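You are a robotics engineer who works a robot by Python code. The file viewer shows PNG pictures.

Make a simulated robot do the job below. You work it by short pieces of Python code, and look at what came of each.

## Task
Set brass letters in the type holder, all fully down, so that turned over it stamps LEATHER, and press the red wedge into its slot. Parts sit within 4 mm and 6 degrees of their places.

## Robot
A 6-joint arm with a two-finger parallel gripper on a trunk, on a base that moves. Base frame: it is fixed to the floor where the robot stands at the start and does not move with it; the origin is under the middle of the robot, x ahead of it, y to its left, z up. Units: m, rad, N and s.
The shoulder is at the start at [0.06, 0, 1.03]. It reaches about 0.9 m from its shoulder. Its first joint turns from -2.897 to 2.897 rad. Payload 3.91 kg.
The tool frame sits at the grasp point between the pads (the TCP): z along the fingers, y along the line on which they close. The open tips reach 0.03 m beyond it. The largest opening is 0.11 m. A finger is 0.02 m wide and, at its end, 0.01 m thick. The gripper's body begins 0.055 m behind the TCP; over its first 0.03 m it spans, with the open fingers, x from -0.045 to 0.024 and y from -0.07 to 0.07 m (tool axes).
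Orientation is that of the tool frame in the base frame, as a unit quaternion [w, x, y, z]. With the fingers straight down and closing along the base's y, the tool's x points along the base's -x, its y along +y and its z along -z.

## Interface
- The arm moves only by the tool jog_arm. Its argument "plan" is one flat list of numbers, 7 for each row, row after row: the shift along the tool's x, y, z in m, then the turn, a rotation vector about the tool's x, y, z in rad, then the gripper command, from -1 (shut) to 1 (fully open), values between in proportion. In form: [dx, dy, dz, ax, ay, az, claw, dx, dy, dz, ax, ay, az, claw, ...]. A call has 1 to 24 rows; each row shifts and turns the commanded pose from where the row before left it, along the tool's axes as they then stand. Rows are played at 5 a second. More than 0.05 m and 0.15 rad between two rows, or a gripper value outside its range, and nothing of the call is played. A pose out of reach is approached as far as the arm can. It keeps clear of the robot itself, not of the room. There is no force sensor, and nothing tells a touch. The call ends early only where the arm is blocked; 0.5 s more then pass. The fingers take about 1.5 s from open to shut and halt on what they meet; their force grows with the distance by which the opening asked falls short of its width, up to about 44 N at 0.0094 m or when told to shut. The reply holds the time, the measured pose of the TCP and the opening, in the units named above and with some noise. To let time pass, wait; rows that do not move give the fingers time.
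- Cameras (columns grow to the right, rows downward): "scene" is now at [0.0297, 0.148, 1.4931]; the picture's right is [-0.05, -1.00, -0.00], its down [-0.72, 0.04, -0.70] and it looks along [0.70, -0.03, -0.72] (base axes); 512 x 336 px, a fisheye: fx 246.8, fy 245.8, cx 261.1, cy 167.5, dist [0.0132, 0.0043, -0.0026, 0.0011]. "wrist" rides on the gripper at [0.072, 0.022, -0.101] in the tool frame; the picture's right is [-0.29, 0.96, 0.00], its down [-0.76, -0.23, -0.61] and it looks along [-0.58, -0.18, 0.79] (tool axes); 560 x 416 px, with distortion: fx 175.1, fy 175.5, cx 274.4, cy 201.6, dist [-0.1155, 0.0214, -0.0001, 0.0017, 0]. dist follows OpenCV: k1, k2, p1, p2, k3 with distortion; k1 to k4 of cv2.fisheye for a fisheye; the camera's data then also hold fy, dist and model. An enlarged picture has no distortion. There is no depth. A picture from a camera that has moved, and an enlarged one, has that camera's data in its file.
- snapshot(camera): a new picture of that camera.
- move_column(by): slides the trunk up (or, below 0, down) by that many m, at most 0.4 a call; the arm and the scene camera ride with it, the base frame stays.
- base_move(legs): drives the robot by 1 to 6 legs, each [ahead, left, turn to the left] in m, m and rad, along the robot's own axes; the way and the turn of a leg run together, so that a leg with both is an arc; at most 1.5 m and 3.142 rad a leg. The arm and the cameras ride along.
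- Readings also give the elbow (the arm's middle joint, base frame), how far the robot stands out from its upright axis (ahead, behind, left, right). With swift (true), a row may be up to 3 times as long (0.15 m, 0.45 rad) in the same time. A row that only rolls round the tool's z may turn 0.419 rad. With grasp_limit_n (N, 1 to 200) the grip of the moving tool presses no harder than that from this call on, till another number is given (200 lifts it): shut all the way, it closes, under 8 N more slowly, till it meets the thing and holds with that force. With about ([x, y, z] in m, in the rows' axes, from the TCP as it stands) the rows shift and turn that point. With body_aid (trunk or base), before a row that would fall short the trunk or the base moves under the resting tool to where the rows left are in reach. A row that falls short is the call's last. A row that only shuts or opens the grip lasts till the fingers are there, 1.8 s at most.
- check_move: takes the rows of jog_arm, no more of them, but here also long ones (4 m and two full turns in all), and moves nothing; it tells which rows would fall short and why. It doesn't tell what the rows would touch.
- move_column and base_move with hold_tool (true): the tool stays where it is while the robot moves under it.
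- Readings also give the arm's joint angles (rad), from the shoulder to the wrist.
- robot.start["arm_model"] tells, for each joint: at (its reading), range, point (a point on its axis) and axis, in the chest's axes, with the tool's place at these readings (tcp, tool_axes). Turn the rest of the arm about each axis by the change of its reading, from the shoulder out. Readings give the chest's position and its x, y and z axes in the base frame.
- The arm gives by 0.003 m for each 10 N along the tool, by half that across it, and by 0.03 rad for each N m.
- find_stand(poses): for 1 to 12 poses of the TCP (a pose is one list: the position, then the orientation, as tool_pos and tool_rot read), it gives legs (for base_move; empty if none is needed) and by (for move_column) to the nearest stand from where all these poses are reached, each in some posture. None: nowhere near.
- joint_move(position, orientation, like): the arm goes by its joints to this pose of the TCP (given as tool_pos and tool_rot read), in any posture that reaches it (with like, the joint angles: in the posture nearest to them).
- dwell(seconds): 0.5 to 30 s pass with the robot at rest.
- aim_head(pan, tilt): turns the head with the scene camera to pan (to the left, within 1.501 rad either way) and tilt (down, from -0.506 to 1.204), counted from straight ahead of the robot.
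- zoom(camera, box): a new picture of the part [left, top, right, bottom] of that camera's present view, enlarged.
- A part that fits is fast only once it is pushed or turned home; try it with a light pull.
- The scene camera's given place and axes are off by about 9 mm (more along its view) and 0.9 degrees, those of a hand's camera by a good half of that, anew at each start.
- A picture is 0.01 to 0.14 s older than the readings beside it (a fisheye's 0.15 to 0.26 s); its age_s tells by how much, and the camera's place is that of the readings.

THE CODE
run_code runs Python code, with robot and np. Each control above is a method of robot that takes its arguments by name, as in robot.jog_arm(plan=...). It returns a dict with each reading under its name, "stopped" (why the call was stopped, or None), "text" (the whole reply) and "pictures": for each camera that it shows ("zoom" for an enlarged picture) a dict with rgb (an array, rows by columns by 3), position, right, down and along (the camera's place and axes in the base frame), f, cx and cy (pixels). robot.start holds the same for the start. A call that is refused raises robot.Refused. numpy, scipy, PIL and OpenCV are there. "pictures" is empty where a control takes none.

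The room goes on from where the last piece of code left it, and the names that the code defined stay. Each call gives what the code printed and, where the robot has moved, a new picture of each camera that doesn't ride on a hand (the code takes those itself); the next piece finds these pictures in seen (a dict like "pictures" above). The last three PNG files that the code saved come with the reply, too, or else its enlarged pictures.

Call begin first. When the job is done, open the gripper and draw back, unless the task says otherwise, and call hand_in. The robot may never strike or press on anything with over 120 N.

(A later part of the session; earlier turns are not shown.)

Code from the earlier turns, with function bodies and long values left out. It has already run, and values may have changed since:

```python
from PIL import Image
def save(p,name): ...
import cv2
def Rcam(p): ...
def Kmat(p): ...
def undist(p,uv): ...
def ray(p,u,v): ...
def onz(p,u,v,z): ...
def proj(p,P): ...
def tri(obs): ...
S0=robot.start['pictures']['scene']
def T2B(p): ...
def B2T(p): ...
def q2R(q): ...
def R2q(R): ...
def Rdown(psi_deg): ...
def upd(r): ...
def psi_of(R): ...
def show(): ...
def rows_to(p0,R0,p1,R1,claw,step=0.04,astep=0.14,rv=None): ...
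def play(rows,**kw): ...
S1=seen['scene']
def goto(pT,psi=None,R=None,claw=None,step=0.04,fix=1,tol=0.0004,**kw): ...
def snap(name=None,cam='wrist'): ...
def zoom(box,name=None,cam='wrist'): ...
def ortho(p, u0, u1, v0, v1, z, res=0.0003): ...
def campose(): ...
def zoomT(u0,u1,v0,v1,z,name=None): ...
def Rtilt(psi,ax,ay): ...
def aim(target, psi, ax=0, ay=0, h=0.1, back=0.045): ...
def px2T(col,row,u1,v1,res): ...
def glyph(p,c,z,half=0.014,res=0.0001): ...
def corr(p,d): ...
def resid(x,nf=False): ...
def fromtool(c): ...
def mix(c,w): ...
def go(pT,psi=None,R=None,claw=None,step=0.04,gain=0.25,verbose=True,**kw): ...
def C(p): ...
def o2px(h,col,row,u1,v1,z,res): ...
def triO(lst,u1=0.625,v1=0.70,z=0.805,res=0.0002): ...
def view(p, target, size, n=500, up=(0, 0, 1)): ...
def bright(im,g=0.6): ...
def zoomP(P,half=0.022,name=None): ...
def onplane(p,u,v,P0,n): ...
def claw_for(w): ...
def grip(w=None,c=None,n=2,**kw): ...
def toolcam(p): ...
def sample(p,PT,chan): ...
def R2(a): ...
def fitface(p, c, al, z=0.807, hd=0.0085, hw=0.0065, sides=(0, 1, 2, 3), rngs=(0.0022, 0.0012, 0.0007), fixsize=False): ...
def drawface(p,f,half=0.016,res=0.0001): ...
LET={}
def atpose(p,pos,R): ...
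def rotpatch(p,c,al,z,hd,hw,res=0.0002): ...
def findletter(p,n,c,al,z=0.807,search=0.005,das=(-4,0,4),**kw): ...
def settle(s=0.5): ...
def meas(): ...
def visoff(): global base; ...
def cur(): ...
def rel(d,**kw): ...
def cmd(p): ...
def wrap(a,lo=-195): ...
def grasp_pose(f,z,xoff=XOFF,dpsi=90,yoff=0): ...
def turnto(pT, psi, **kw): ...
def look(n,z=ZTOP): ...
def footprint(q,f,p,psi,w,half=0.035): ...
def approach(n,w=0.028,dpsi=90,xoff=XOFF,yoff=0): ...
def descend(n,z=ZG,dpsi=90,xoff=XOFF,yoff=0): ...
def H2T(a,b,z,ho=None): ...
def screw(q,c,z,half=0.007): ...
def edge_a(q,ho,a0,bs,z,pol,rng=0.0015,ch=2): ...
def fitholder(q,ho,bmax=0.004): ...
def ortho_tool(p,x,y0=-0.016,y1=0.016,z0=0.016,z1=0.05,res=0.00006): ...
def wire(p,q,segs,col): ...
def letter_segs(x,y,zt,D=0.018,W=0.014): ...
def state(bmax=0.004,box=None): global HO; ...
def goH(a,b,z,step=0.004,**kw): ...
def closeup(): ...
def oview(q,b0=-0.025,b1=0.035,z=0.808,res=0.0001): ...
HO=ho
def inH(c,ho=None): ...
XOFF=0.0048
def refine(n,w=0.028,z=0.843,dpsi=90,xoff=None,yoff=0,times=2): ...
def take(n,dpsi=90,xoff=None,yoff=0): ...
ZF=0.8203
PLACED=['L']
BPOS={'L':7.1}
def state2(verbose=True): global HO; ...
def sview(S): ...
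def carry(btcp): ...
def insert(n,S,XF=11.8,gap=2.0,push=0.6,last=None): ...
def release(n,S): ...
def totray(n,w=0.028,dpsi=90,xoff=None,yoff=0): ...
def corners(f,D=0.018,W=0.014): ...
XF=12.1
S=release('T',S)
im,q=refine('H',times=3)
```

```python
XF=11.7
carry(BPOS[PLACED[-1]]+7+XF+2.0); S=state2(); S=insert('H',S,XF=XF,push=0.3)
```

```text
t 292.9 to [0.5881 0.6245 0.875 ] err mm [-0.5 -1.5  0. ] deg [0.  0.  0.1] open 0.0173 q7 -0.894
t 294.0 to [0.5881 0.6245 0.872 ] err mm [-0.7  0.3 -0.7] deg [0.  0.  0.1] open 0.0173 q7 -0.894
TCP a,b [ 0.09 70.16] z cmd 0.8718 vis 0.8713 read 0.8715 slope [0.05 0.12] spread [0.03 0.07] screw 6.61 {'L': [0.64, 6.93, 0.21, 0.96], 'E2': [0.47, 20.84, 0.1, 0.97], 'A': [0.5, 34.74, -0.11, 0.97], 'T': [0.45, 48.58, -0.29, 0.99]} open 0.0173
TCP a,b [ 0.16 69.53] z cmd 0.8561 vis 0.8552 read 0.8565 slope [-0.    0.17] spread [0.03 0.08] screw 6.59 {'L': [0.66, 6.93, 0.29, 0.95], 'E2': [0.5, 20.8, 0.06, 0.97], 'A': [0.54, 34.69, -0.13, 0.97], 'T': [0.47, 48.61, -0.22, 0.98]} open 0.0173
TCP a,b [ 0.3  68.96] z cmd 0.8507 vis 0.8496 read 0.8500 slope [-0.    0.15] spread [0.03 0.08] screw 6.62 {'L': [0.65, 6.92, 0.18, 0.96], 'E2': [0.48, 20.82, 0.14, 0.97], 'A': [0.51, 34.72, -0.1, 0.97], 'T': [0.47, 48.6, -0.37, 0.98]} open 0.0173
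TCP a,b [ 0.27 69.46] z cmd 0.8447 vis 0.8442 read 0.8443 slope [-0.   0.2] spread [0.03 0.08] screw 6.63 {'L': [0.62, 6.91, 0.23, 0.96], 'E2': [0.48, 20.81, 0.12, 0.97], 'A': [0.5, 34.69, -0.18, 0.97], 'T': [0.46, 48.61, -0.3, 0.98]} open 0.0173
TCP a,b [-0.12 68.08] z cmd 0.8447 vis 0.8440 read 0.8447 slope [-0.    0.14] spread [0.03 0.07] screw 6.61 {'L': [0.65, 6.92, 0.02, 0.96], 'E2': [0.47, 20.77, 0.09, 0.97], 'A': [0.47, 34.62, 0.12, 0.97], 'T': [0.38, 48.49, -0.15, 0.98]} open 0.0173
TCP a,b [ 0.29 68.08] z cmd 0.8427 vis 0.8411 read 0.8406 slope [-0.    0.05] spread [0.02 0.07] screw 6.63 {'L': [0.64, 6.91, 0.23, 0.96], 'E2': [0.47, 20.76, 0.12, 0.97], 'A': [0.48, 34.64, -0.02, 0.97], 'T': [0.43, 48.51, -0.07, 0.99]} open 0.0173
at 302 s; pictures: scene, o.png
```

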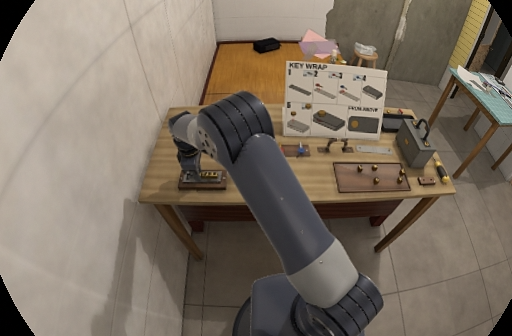

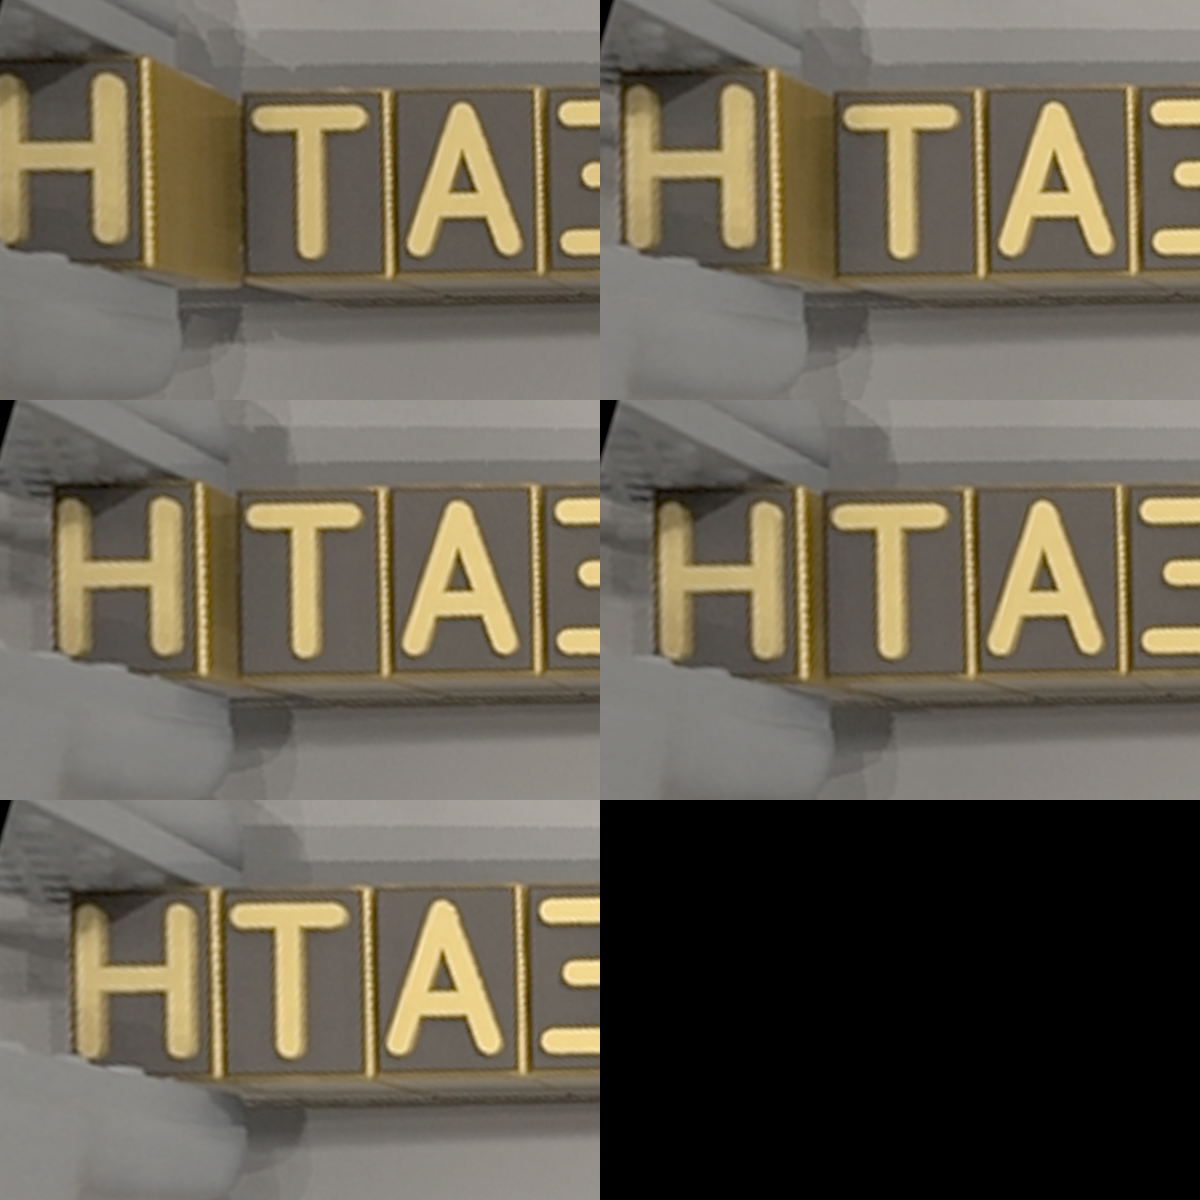

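```python
S=release('H',S)
t=cur(); go([t[0],t[1],0.92],verbose=False)
turnto([0.60,-0.05,1.0],0,claw=1.0); go([0.70,-0.08,1.02],psi=0); settle()
B1=C(zoom([60,20,330,220])); 
go([0.66,-0.20,1.05],psi=-60); settle(); B2=C(zoom([130,20,400,220])); B2f=C(snap())
Image.fromarray(np.hstack([bright(B1['rgb']),bright(B2['rgb'])])).save('o.png'); save(B2f,'w.png')
```

```text
TCP a,b [ 0.34 72.31] z cmd 0.8680 vis 0.8670 read 0.8662 slope [-0.    0.18] spread [0.02 0.08] E2 {'E2': [0.41, 20.72, 0.17, 0.97], 'A': [0.43, 34.63, 0.13, 0.97], 'T': [0.35, 48.53, 0.02, 0.99], 'H': [0.54, 62.37, -0.25, 0.98]} open 0.026
t 310.4 to [ 0.6  -0.05  1.  ] err mm [-1.   2.2  0.1] deg [ 0.11  0.03 -0.02] open 0.1102 q7 -0.567
t 311.5 to [ 0.7  -0.08  1.02] err mm [-1.1  2.9  0.1] deg [ 0.09  0.14 -0.02] open 0.1102 q7 -0.524
t 313.3 to [ 0.66 -0.2   1.05] err mm [ 16.7  53.6 -12.8] deg [-0.1  -0.33 26.15] open 0.1102 q7 -0.04
!! off t: 313.3
tool_pos: [0.5486, -0.4223, 1.0372]
tool_rot: [0.003, 0.494, 0.869, 0.0]
opening: 0.1102
joint angles: [0.632, 1.244, 0.0, 0.033, 0.003, 1.857, -0.04]
elbow: [0.391, -0.1287, 1.1777]
out of reach, approached as far as the arm can: row 5 (row 5: joint 3 at its end (1 is at the shoulder); short by 0.009 m and 0.07 rad)
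joints allow a turn about the tool's z of: [2.967, -2.967]
trunk travel left (down, up): [-0.47, 0.12]
robot x, y, heading: [0.1761, 0.1898, -0.44]
stands out: [0.652, 0.296, 0.296, 0.459]
chest position: [0.1773, 0.19, 1.0297]
chest axes: [[0.9036, -0.4283, -0.0011], [0.4283, 0.9036, 0.0005], [0.0007, -0.0009, 1.0]]
head pan, tilt: [0.002, 0.901]
at 314 s; pictures: scene, o1.png, o.png, w.png
```

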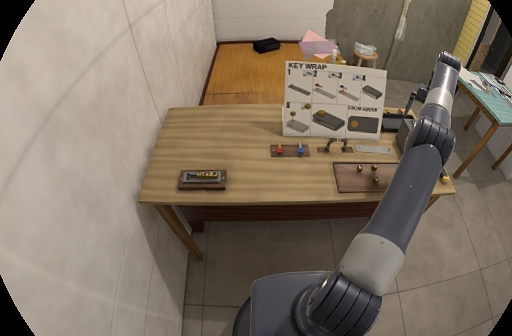

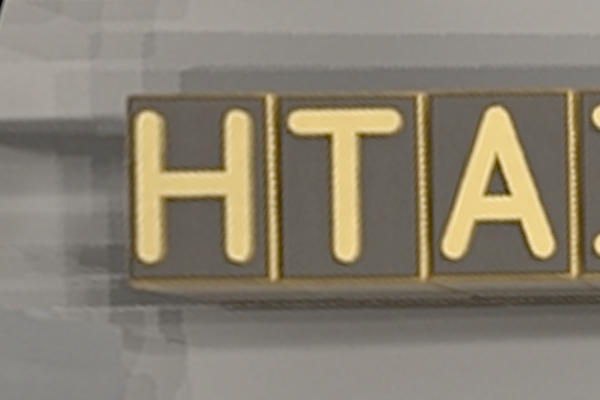

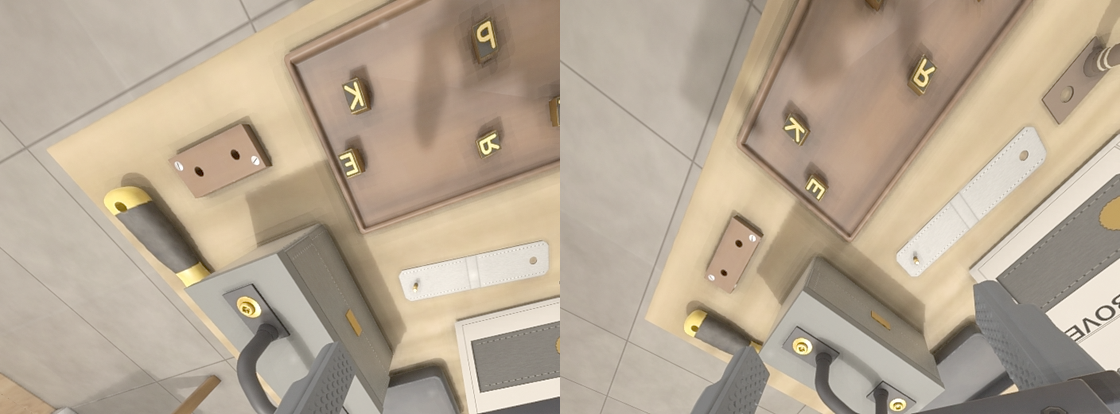

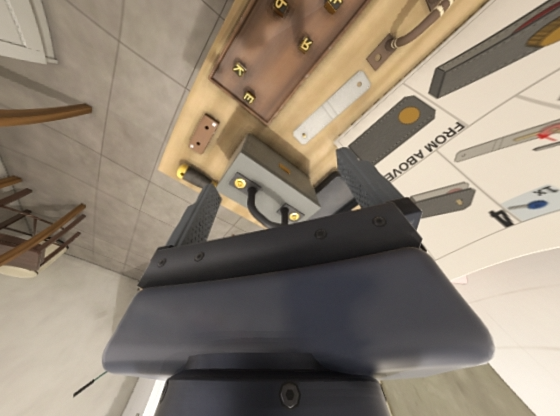

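```python
for nm,a,b in [('top FL',(279,250),(243,292)),('top FR',(188,287),(202,352)),('bottom FL',(322,224),(258,256)),('rivet',(248,307),(241,346)),('E1',(349,164),(256,188))]:
    X,e=tri([(B1,*a),(B2,*b)]); print(nm,B2T(X),e)
print('top BL',B2T(onz(B2,945-560,386,0.875)))
go([0.62,-0.08,1.0],psi=-40,gain=0.7); go([0.61,-0.08,0.97],psi=-70,gain=0.5); go([0.61,-0.08,0.95],psi=-90,gain=0.33)
settle(); a=zoom([372,95,452,185],'z1.png','scene')
```

```text
top FL [ 0.6578 -0.2134  0.8544] [0.0011, 0.0011]
top FR [ 0.6542 -0.261   0.9079] [0.0008, 0.0008]
bottom FL [ 0.6567 -0.1994  0.7792] [0.0006, 0.0006]
rivet [ 0.6834 -0.2452  0.8893] [0.0005, 0.0005]
E1 [ 0.619  -0.1415  0.8038] [0.0, 0.0]
top BL [ 0.8401 -0.1974  0.875 ]
t 315.1 to [ 0.62 -0.08  1.  ] err mm [ 1.4 -0.5 -1.1] deg [-0.01 -0.11  0.39] open 0.1102 q7 0.094
t 316.2 to [ 0.61 -0.08  0.97] err mm [-0.5 -0.5  1.3] deg [-0.17  0.19 -0.21] open 0.1102 q7 0.618
t 317.1 to [ 0.61 -0.08  0.95] err mm [-1.8  0.5 -0.8] deg [ 0.04 -0.16  0.06] open 0.1102 q7 0.96
at 318 s; pictures: scene, z1.png
```

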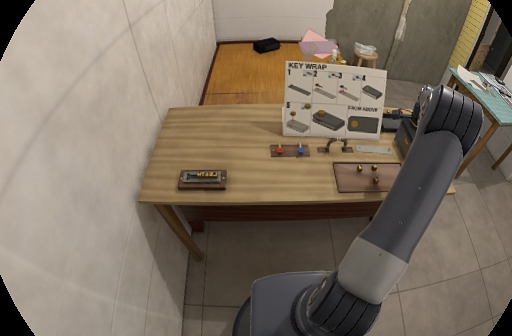

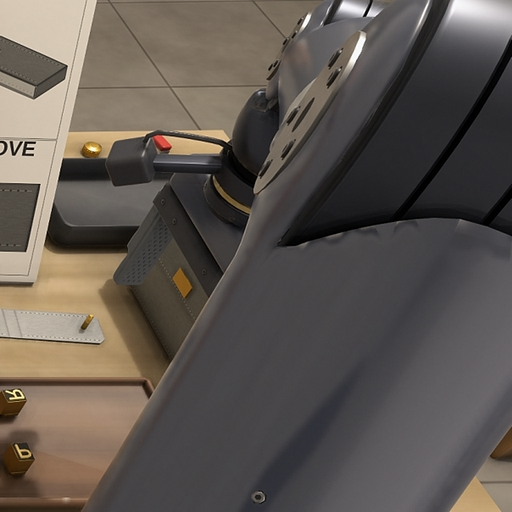

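```python
go([0.617,-0.125,0.95],psi=-90); settle(); B3=C(zoom([220,70,420,220],'z1.png'))
for z in (0.87,0.88,0.89): print(z,B2T(onz(B1,279,250,z)),B2T(onz(B2,248,289,z)))
Image.fromarray(np.hstack([bright(ortho(b,0.63,0.75,-0.29,-0.17,0.885,0.0003))[:400,:400] for b in (B1,B2,B3)])).save('o.png')
```

```text
t 318.4 to [ 0.617 -0.125  0.95 ] err mm [-1.   1.3 -1.1] deg [ 0.04 -0.16  0.22] open 0.1102 q7 0.904
0.87 [ 0.6549 -0.2042  0.87  ] [ 0.6593 -0.2013  0.87  ]
0.88 [ 0.6538 -0.1984  0.88  ] [ 0.6582 -0.1971  0.88  ]
0.89 [ 0.6527 -0.1925  0.89  ] [ 0.657  -0.1929  0.89  ]
at 319 s; pictures: scene, z1.png, o.png
```

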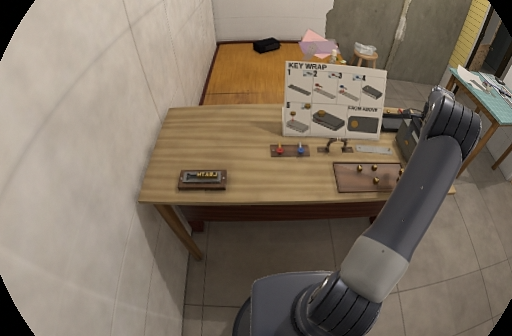

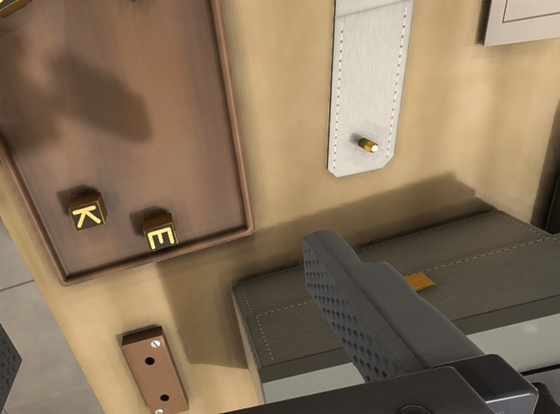

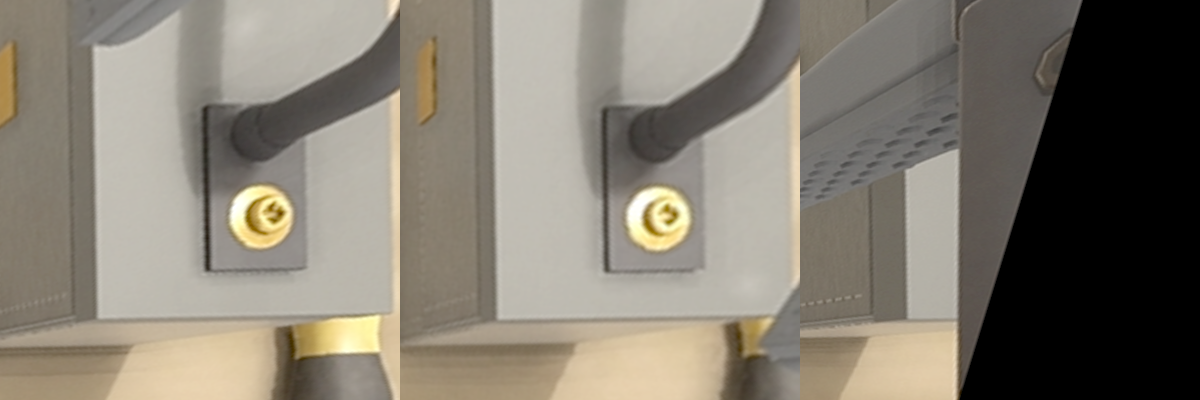

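```python
grip(0.028)
p,psi=grasp_pose(LET['E1'],0.88,XOFF); go(p,psi=psi); p[2]=0.855; go(p,psi=psi,step=0.01)
im,q=refine('E1',times=3); Image.fromarray(np.hstack([im,cv2.resize(bright(q['rgb']),(754,560))])).save('o.png'); print(cur())
```

```text
t 324.5 to [ 0.6172 -0.1454  0.88  ] err mm [-0.5 -0.1  2.3] deg [ 0.1  -0.06 -0.17] open 0.0277 q7 0.894
t 325.6 to [ 0.6172 -0.1454  0.855 ] err mm [-1.8 -1.5 -0.5] deg [-0.16 -0.04 -0.17] open 0.0277 q7 0.894
E1 [ 0.6181 -0.1409] 179.74 size 16.74 12.79 inl 1.0 ncc 0.9 corr mm [  1.35   0.12 -11.88]
E1 [ 0.6183 -0.1416] 179.6 size 16.81 12.84 inl 1.0 ncc 0.89 corr mm [ 0.24 -0.78  0.  ]
E1 [ 0.6186 -0.1424] 179.43 size 16.8 12.86 inl 1.0 ncc 0.89 corr mm [ 0.22 -0.75  0.  ]
[ 0.6185 -0.1472  0.843 ]
at 329 s; pictures: scene, o.png
```

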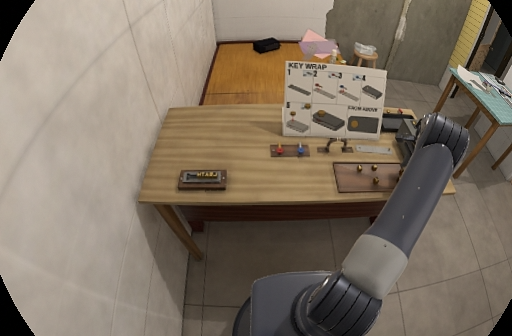

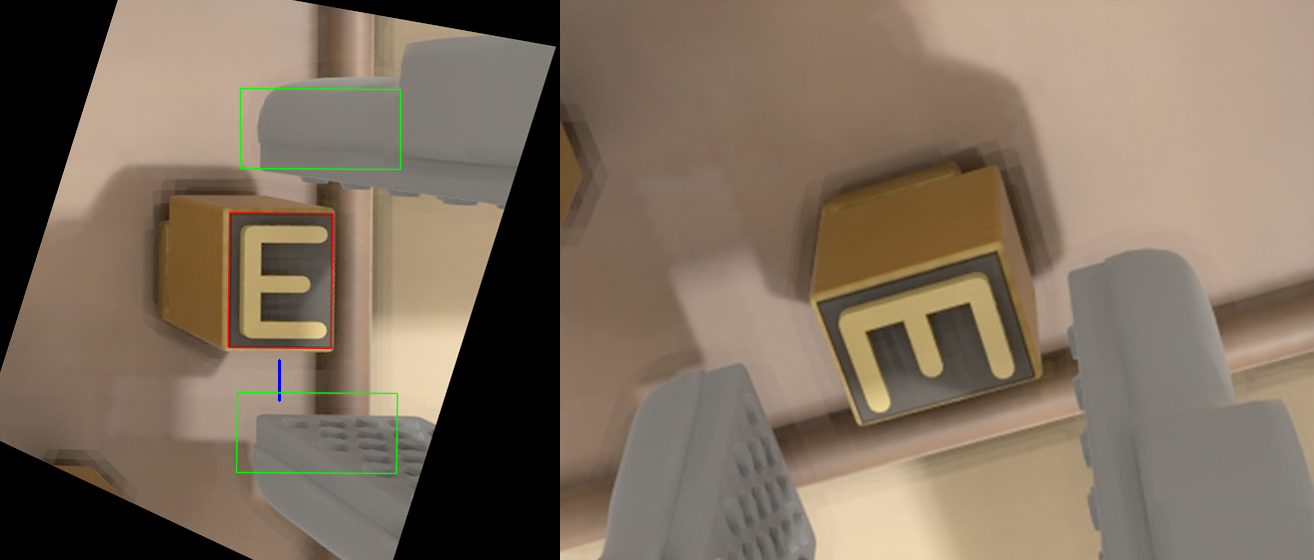

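```python
refine('E1',times=1); cu=take('E1')
```

```text
E1 [ 0.619  -0.1417] 179.83 size 16.8 12.89 inl 1.0 ncc 0.92 corr mm [0.42 0.71 0.  ]
t 330.3 to [ 0.619  -0.1465  0.8275] err mm [-0.6 -0.2  0.1] deg [ 0.03  0.25 -0.18] open 0.0277 q7 0.892
opening 0.0173 0.0173
at 335 s; pictures: scene, o.png
```

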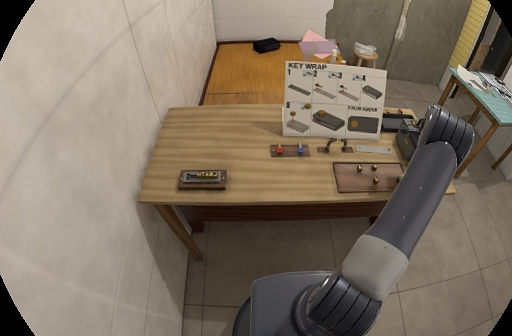

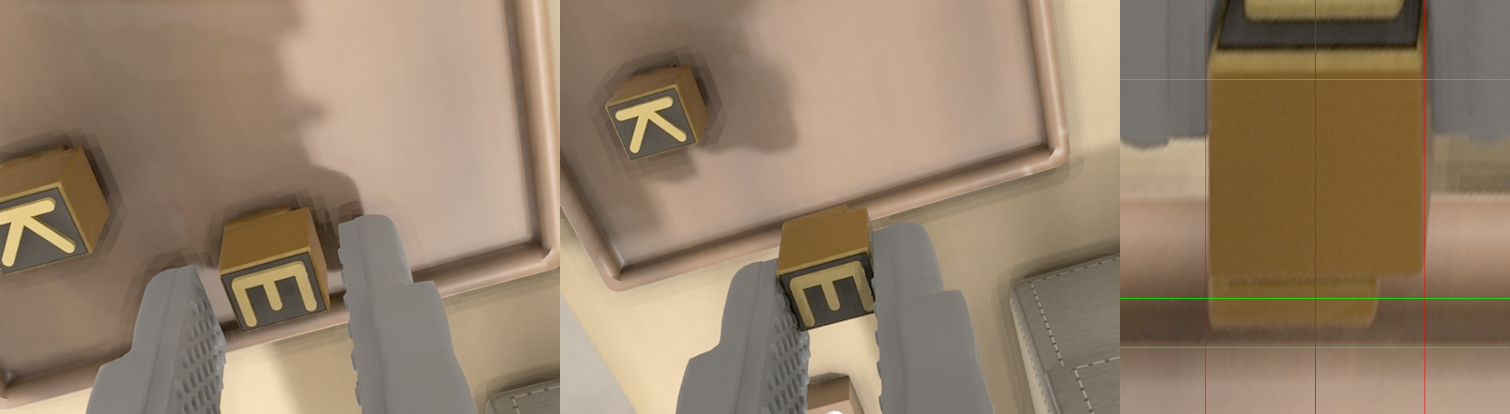

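```python
XF=11.05
carry(BPOS[PLACED[-1]]+7+XF+2.0); S=state2(); S=insert('E1',S,XF=XF,push=0.2)
```

```text
t 343.3 to [0.5866 0.6374 0.875 ] err mm [-2.   0.6 -1. ] deg [ 0.04 -0.16 -0.06] open 0.0173 q7 -0.867
t 344.3 to [0.5866 0.6374 0.872 ] err mm [-0.4  1.4 -0.9] deg [-0.06 -0.1  -0.16] open 0.0173 q7 -0.869
TCP a,b [-1.11 83.56] z cmd 0.8718 vis 0.8698 read 0.8714 slope [0.12 0.19] spread [0.04 0.08] E2 {'E2': [0.58, 20.72, 0.24, 0.96], 'A': [0.58, 34.56, -0.07, 0.96], 'T': [0.47, 48.4, 0.11, 0.98], 'H': [0.6, 62.2, -0.09, 0.98]} open 0.0173
TCP a,b [-0.35 81.77] z cmd 0.8574 vis 0.8564 read 0.8571 slope [0.14 0.31] spread [0.04 0.09] E2 {'E2': [0.58, 20.72, 0.29, 0.97], 'A': [0.57, 34.59, 0.13, 0.97], 'T': [0.46, 48.48, 0.11, 0.98], 'H': [0.59, 62.34, -0.15, 0.97]} open 0.0173
TCP a,b [ 0.37 81.94] z cmd 0.8515 vis 0.8512 read 0.8527 slope [0.16 0.25] spread [0.05 0.09] E2 {'E2': [0.54, 20.72, 0.15, 0.96], 'A': [0.52, 34.61, 0.23, 0.96], 'T': [0.41, 48.5, 0.1, 0.99], 'H': [0.54, 62.38, -0.04, 0.96]} open 0.0173
TCP a,b [-0.35 82.59] z cmd 0.8455 vis 0.8451 read 0.8458 slope [0.11 0.3 ] spread [0.04 0.09] E2 {'E2': [0.59, 20.72, 0.28, 0.97], 'A': [0.58, 34.56, 0.03, 0.97], 'T': [0.46, 48.43, 0.15, 0.98], 'H': [0.59, 62.31, -0.03, 0.98]} open 0.0173
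TCP a,b [-0.59 80.9 ] z cmd 0.8455 vis 0.8437 read 0.8438 slope [0.11 0.23] spread [0.04 0.09] E2 {'E2': [0.59, 20.72, 0.24, 0.97], 'A': [0.58, 34.54, 0.09, 0.97], 'T': [0.48, 48.38, 0.08, 0.98], 'H': [0.59, 62.24, -0.07, 0.98]} open 0.0173
TCP a,b [ 0.23 80.87] z cmd 0.8435 vis 0.8426 read 0.8426 slope [0.14 0.31] spread [0.05 0.09] E2 {'E2': [0.57, 20.72, 0.27, 0.97], 'A': [0.57, 34.58, 0.15, 0.97], 'T': [0.47, 48.45, 0.11, 0.98], 'H': [0.62, 62.48, 0.05, 0.98]} open 0.0173
at 352 s; pictures: scene, o.png
```

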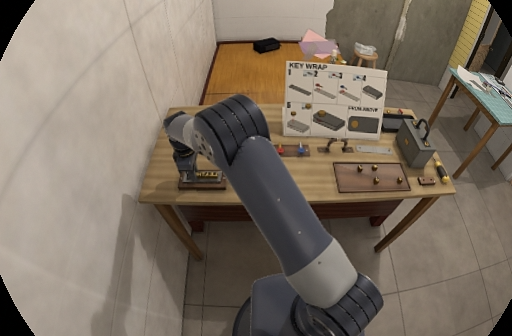

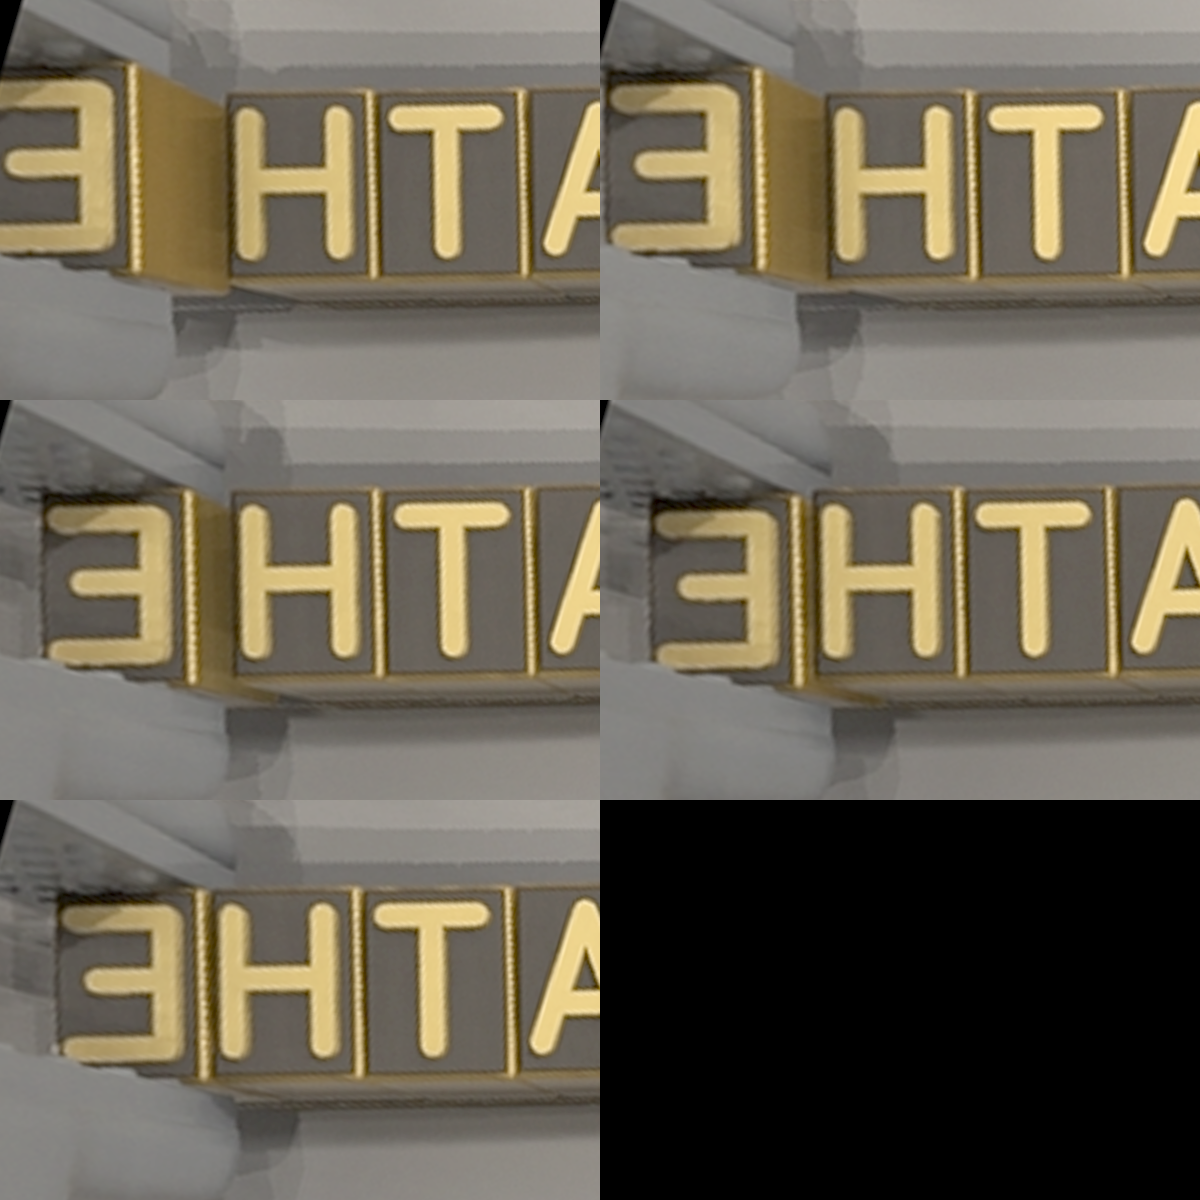

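```python
S=release('E1',S)
totray('R'); im,q=refine('R',times=3); Image.fromarray(np.hstack([im,cv2.resize(bright(q['rgb']),(754,560))])).save('o.png')
```

```text
TCP a,b [ 1.2  85.67] z cmd 0.8680 vis 0.8670 read 0.8674 slope [0.13 0.26] spread [0.04 0.09] A {'A': [0.47, 34.63, 0.23, 0.96], 'T': [0.39, 48.52, 0.09, 0.99], 'H': [0.52, 62.47, 0.14, 0.98], 'E1': [0.5, 76.36, -0.08, 0.97]} open 0.0262
t 361.7 to [ 0.6447 -0.0237  0.875 ] err mm [ 1.2 -1.9  0.5] deg [0.19 0.17 0.08] open 0.0281 q7 -0.6
t 362.3 to [ 0.6447 -0.0237  0.852 ] err mm [ 0.4 -2.  -0.1] deg [-0.42  0.24  0.2 ] open 0.0281 q7 -0.592
R [ 0.6415 -0.0247] -83.61 size 16.86 13.01 inl 1.0 ncc 0.85 corr mm [ 1.49  0.07 -8.97]
R [ 0.6411 -0.0249] -83.69 size 16.88 13.02 inl 1.0 ncc 0.84 corr mm [-0.43 -0.22  0.  ]
R [ 0.6405 -0.0251] -83.74 size 16.88 12.99 inl 1.0 ncc 0.84 corr mm [-0.57 -0.16  0.  ]
at 365 s; pictures: scene, o1.png, o.png
```

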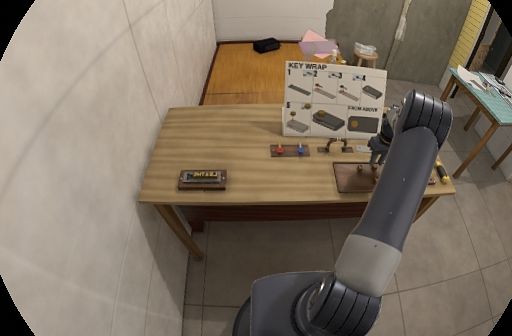

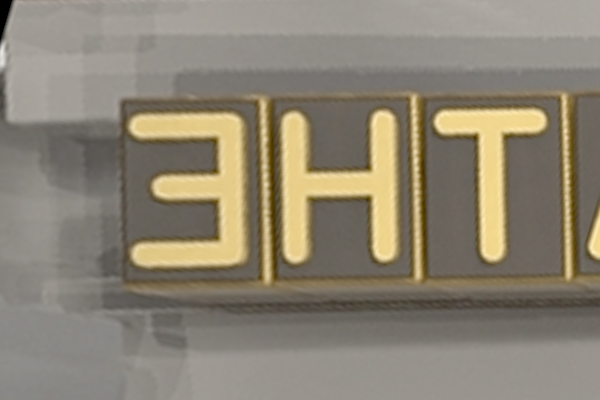

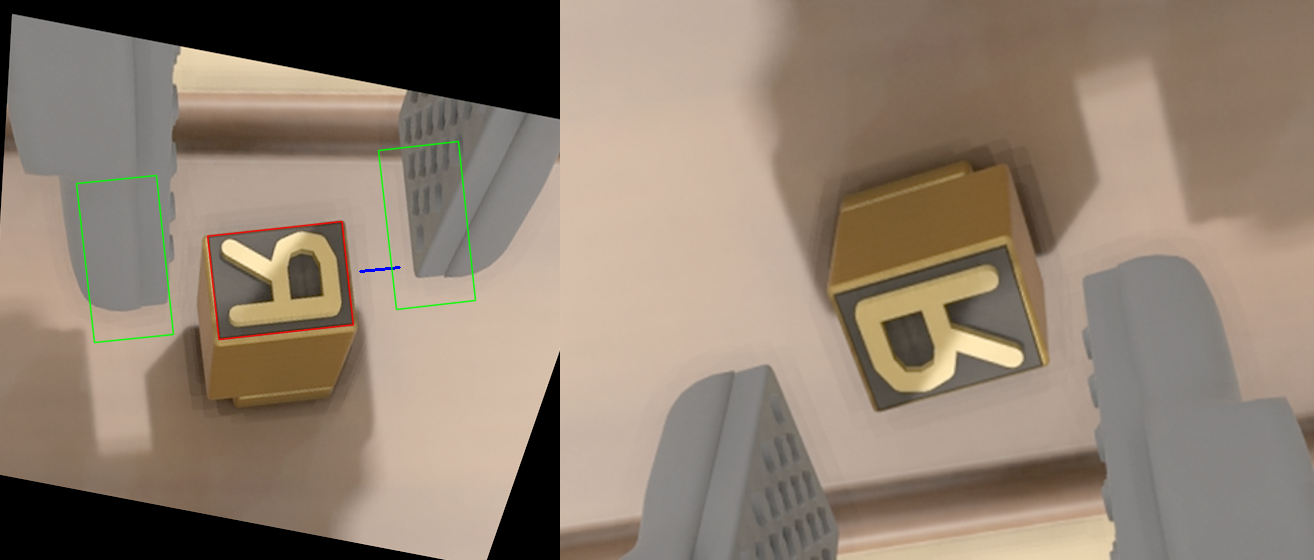

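```python
cu=take('R')
```

```text
t 366.2 to [ 0.6453 -0.0246  0.8275] err mm [ 2.3  0.3 -0.3] deg [-0.25  0.05 -0.33] open 0.0281 q7 -0.593
opening 0.0171 0.0171
at 371 s; pictures: scene, o.png
```

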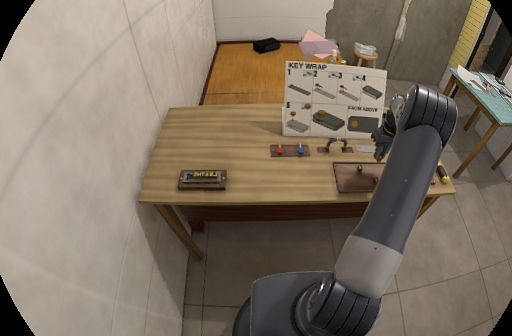

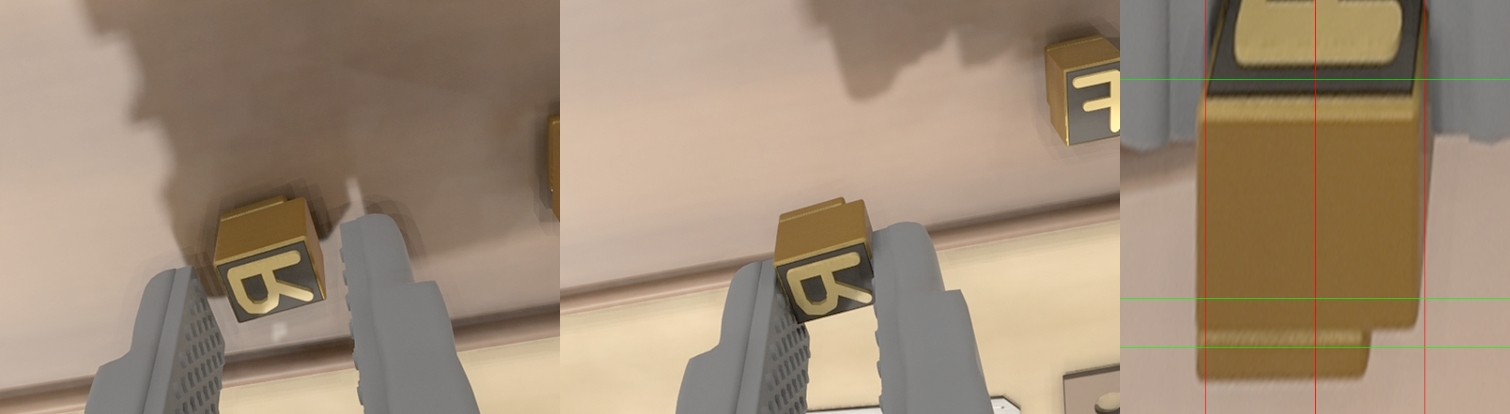

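```python
XF=13.2
carry(BPOS[PLACED[-1]]+7+XF+2.0); S=state2(); S=insert('R',S,XF=XF,push=0.4)
```

```text
t 376.8 to [0.5869 0.6536 0.875 ] err mm [-0.5  1.5  0.4] deg [-0.04  0.16  0.1 ] open 0.0171 q7 -0.855
t 378.0 to [0.5869 0.6536 0.872 ] err mm [ 0.1 -0.  -1.2] deg [-0.04  0.16  0.1 ] open 0.0171 q7 -0.853
TCP a,b [-0.22 99.93] z cmd 0.8717 vis 0.8706 read 0.8707 slope [-0.    0.08] spread [0.03 0.06] A {'A': [0.49, 34.63, 0.0, 0.96], 'T': [0.44, 48.5, 0.04, 0.97], 'H': [0.62, 62.38, -0.03, 0.98], 'E1': [0.63, 76.21, -0.31, 0.96]} open 0.0171
TCP a,b [-0.51 98.21] z cmd 0.8566 vis 0.8545 read 0.8533 slope [-0.08  0.09] spread [0.03 0.07] A {'A': [0.65, 34.63, -0.04, 0.96], 'T': [0.6, 48.49, -0.08, 0.98], 'H': [0.78, 62.38, -0.12, 0.98], 'E1': [0.81, 76.28, -0.36, 0.96]} open 0.0171
TCP a,b [-0.11 97.96] z cmd 0.8517 vis 0.8498 read 0.8501 slope [-0.06  0.07] spread [0.03 0.06] A {'A': [0.61, 34.63, -0.03, 0.95], 'T': [0.56, 48.51, 0.02, 0.98], 'H': [0.74, 62.4, -0.16, 0.97], 'E1': [0.76, 76.31, -0.37, 0.96]} open 0.0171
TCP a,b [-0.14 98.54] z cmd 0.8457 vis 0.8441 read 0.8444 slope [-0.09  0.05] spread [0.03 0.06] A {'A': [0.62, 34.63, 0.03, 0.95], 'T': [0.58, 48.47, -0.03, 0.98], 'H': [0.76, 62.36, -0.13, 0.97], 'E1': [0.79, 76.27, -0.29, 0.96]} open 0.0171
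TCP a,b [ 0.4  96.61] z cmd 0.8457 vis 0.8436 read 0.8443 slope [-0.19 -0.  ] spread [0.06 0.06] A {'A': [0.52, 34.63, -0.1, 0.96], 'T': [0.51, 48.46, -0.23, 0.98], 'H': [0.72, 62.33, -0.28, 0.98], 'E1': [0.78, 76.19, -0.52, 0.96]} open 0.0171
TCP a,b [ 0.34 96.58] z cmd 0.8437 vis 0.8425 read 0.8433 slope [-0.17 -0.  ] spread [0.05 0.07] A {'A': [0.57, 34.63, -0.08, 0.95], 'T': [0.56, 48.48, -0.23, 0.98], 'H': [0.76, 62.33, -0.33, 0.97], 'E1': [0.81, 76.26, -0.44, 0.97]} open 0.0171
at 386 s; pictures: scene, o.png
```

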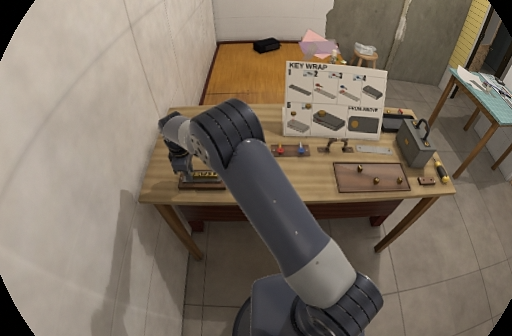

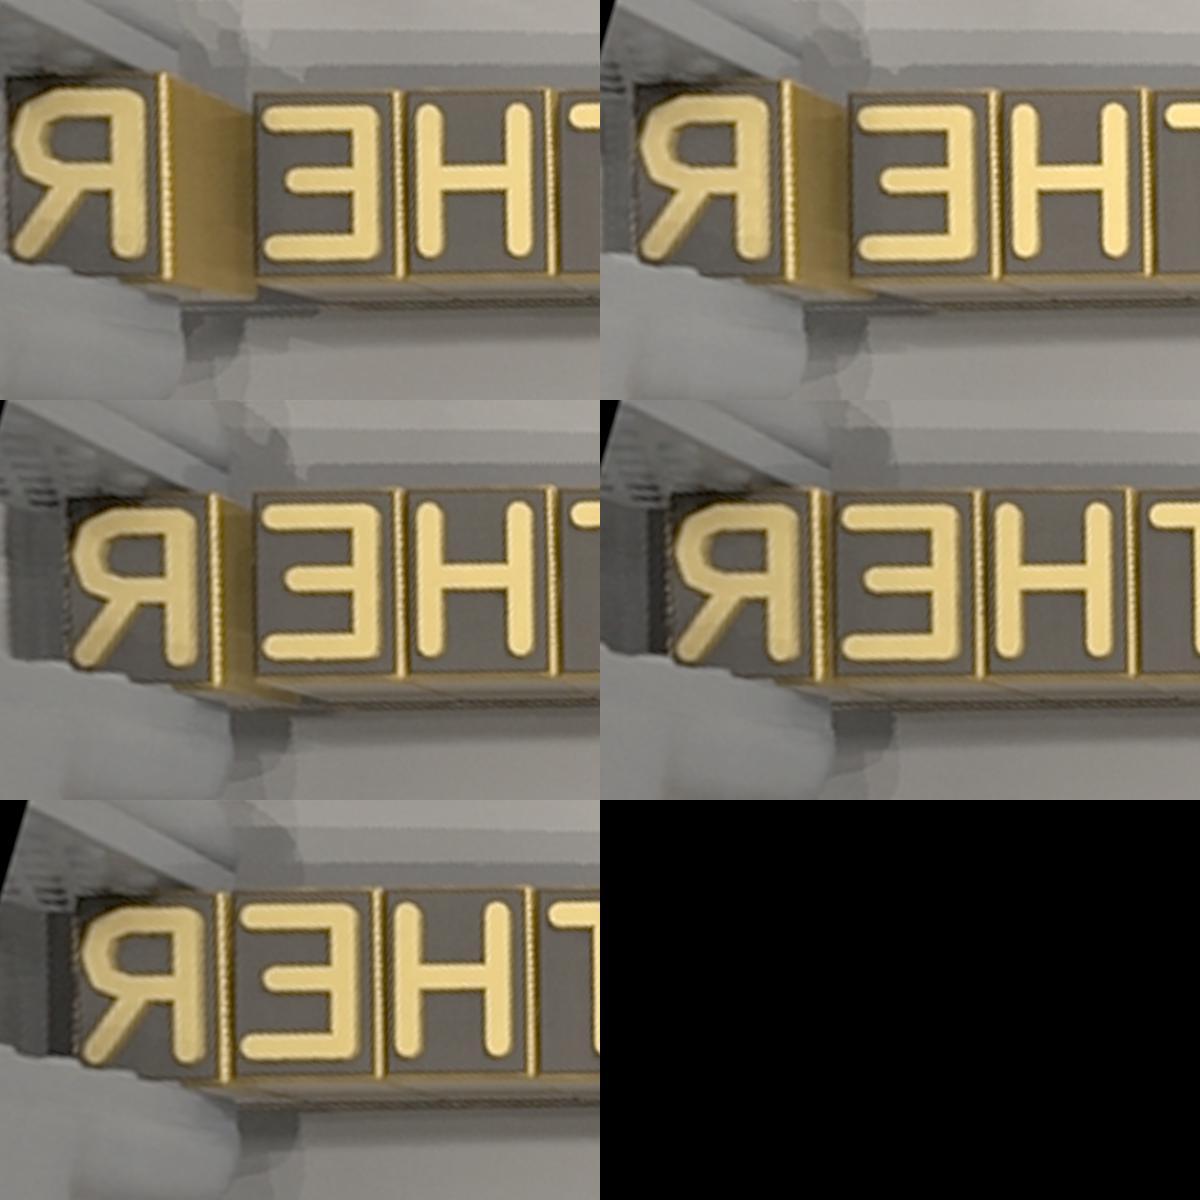

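```python
S=release('R',S)
t=cur(); go([t[0],t[1],0.90],verbose=False)
turnto([0.645,0.60,0.90],0,claw=claw_for(0.09)); go([0.655,0.60,0.875],psi=0); settle()
RW=cmd(zoomT(0.56,0.62,0.535,0.685,0.812))
Image.fromarray(bright(ortho(RW,0.555,0.625,0.53,0.69,ZF,0.00013),0.8)).save('o.png')
go([0.655,0.635,0.865],psi=0); settle(); RS=cmd(zoomT(0.565,0.612,0.63,0.685,0.808))
Image.fromarray(bright(ortho(RS,0.56,0.615,0.625,0.685,0.808,0.00006),0.8)).save('o2.png'); print(B2T(RS['position']),HO)
```

```text
TCP a,b [  0.68 100.97] z cmd 0.8680 vis 0.8668 read 0.8680 slope [-0.17 -0.  ] spread [0.05 0.06] T {'T': [0.5, 48.48, -0.09, 0.98], 'H': [0.71, 62.39, -0.19, 0.98], 'E1': [0.74, 76.3, -0.17, 0.96], 'R': [0.79, 90.12, -0.16, 0.97]} open 0.0261
t 392.2 to [0.645 0.6   0.9  ] err mm [ 0.1 -0.4 -1.3] deg [-0.2  -0.16 -0.27] open 0.0895 q7 0.611
t 392.9 to [0.655 0.6   0.875] err mm [ 0.3  0.4 -1.9] deg [-0.06 -0.25 -0.16] open 0.0895 q7 0.6
t 394.0 to [0.655 0.635 0.865] err mm [ 1.4 -0.  -1.5] deg [-0.09 -0.14 -0.02] open 0.0895 q7 0.644
[0.5819 0.6575 0.9692] {'c': array([0.5884, 0.5552]), 'al': 0.95, 'z': 0.808, 'w': np.float64(43.82), 'dz': np.float64(-0.5845598138869165), 'dia': np.float64(6.499943937694735), 'dal': (np.float64(-0.0), np.float64(-0.0))}
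at 394 s; pictures: scene, o1.png, o.png, o2.png
```

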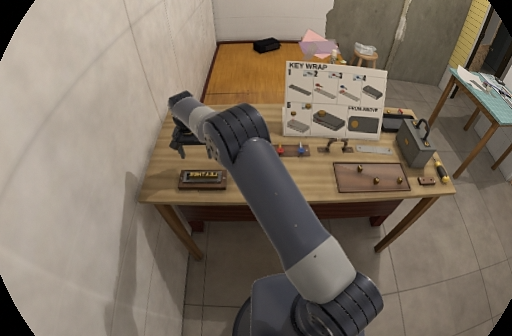

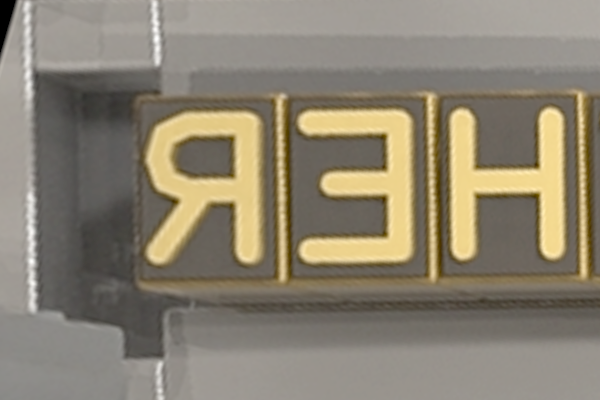

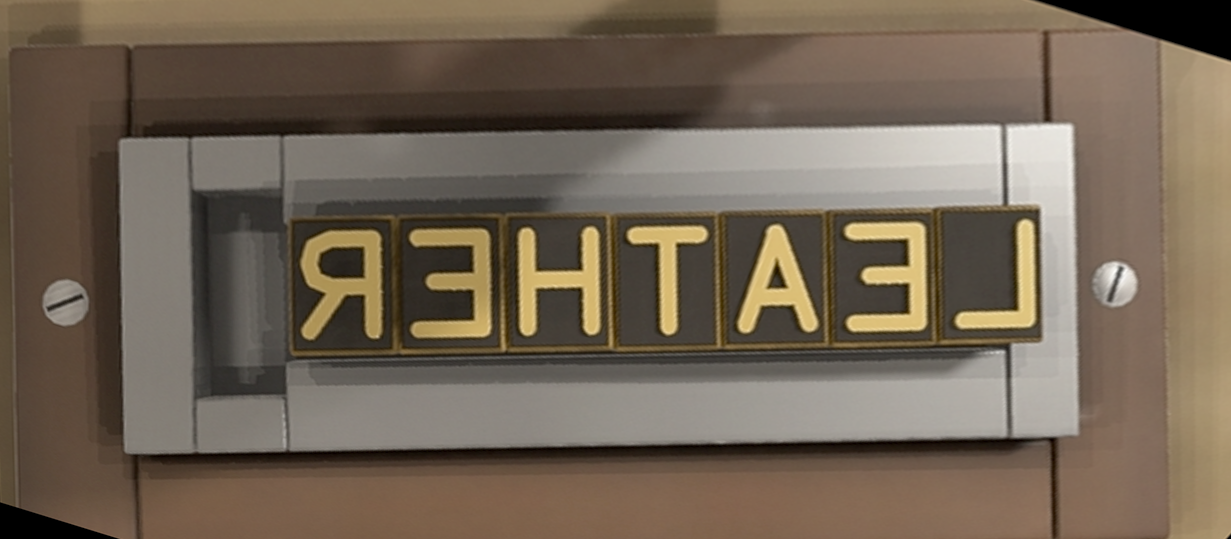

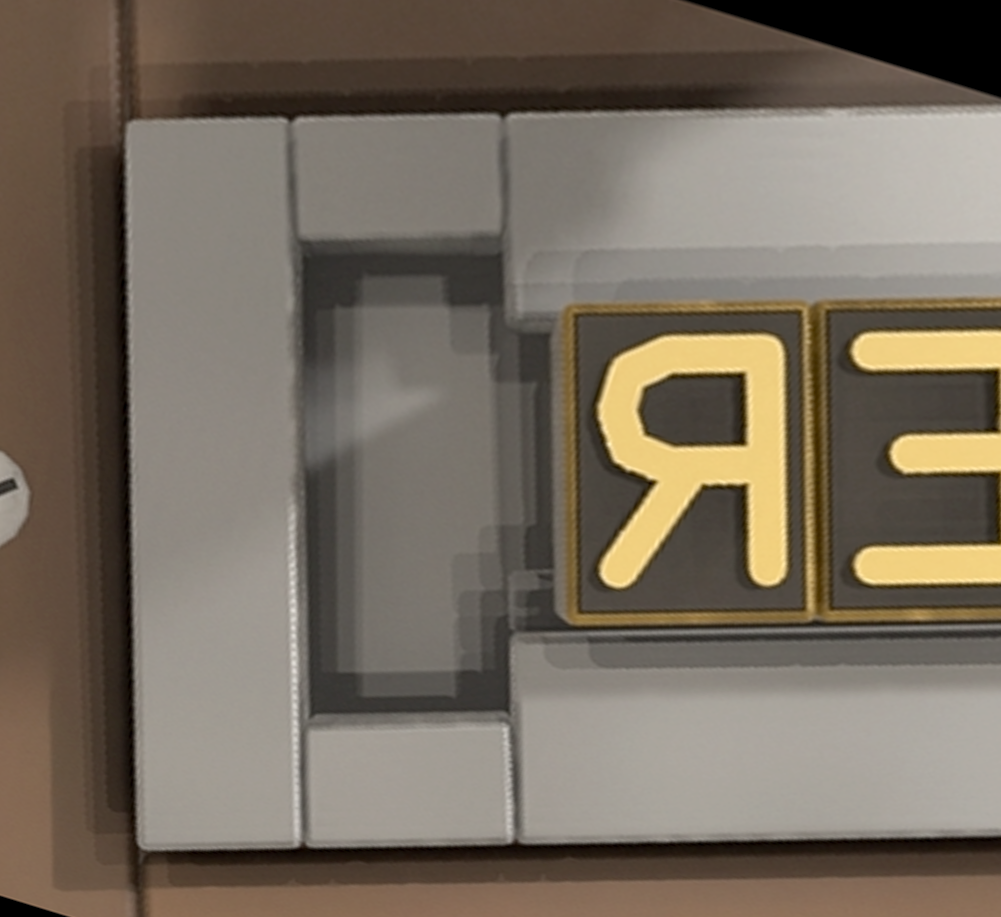

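```python
go([0.60,0.58,1.0],psi=0,verbose=False); go([0.42,0.50,1.08],psi=0)
r=upd(robot.aim_head(pan=-0.75,tilt=0.7)); S2=snap('s.png','scene')
z=zoom([150,60,420,290],'z1.png','scene')
```

```text
t 397.8 to [0.42 0.5  1.08] err mm [ 1.3 -2.  -0.6] deg [ 0.14 -0.09  0.09] open 0.0895 q7 0.721
at 399 s; pictures: scene, s.png, z1.png
```

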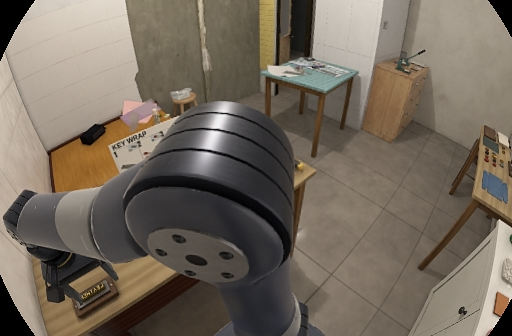

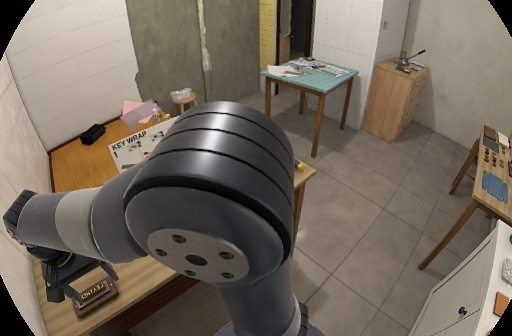

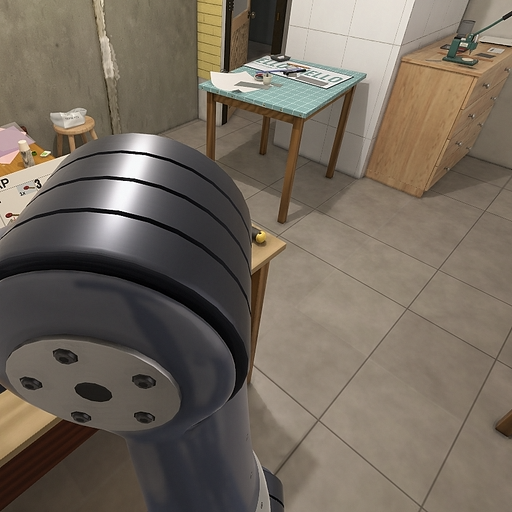

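```python
for n,uv in dict(turq_leg=(313,156),turq_leg2=(342,128),turq_leg3=(268,133),chest=(390,142),tab2leg=(420,268),tab2leg2=(450,194),cab=(410,335),cab2=(432,292)).items(): print(n,B2T(onz(S2,*uv,0)))
print('tab2 corner',B2T(onz(S2,472,198,0.75)),'cab top',B2T(onz(S2,498,221,0.85)),'our corner',B2T(onz(S2,316,169,0.78)))
print('wedge',B2T(onz(S1,399.5,111.5,0.805)),B2T(onz(S0,424.5,149,0.805)))
print('table BR',B2T(onz(S1,408,110,0.78)),B2T(onz(S1,454,194,0.78)),'leg',B2T(onz(S1,378,243,0)),'stool',B2T(onz(S1,358,98,0)),B2T(onz(S0,428,144,0)),B2T(onz(S0,410,126,0)))
print('bed',B2T(onz(S1,375,226,0)),B2T(onz(S0,383,262,0)))
r=upd(robot.aim_head(pan=-1.5,tilt=0.95))
```

```text
turq_leg [ 1.1657 -1.3917  0.    ]
turq_leg2 [ 1.2678 -2.1305  0.    ]
turq_leg3 [ 1.7881 -1.3581  0.    ]
chest [ 0.684  -2.3453  0.    ]
tab2leg [-0.2367 -0.9499  0.    ]
tab2leg2 [-0.2226 -1.9995  0.    ]
cab [-0.4116 -0.4547  0.    ]
cab2 [-0.4084 -0.8301  0.    ]
tab2 corner [-0.1991 -0.9147  0.75  ] cab top [-0.3254 -0.7045  0.85  ] our corner [ 0.535  -0.4252  0.78  ]
wedge [ 0.9996 -0.2921  0.805 ] [ 1.0121 -0.2989  0.805 ]
table BR [ 1.0534 -0.383   0.78  ] [ 0.5196 -0.3966  0.78  ] leg [ 0.6269 -0.3854  0.    ] stool [ 2.2532 -0.6578  0.    ] [ 2.3601 -0.8811  0.    ] [ 2.6252 -0.6719 -0.    ]
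bed [ 0.7558 -0.392   0.    ] [ 0.7931 -0.403   0.    ]
at 401 s; pictures: scene
```

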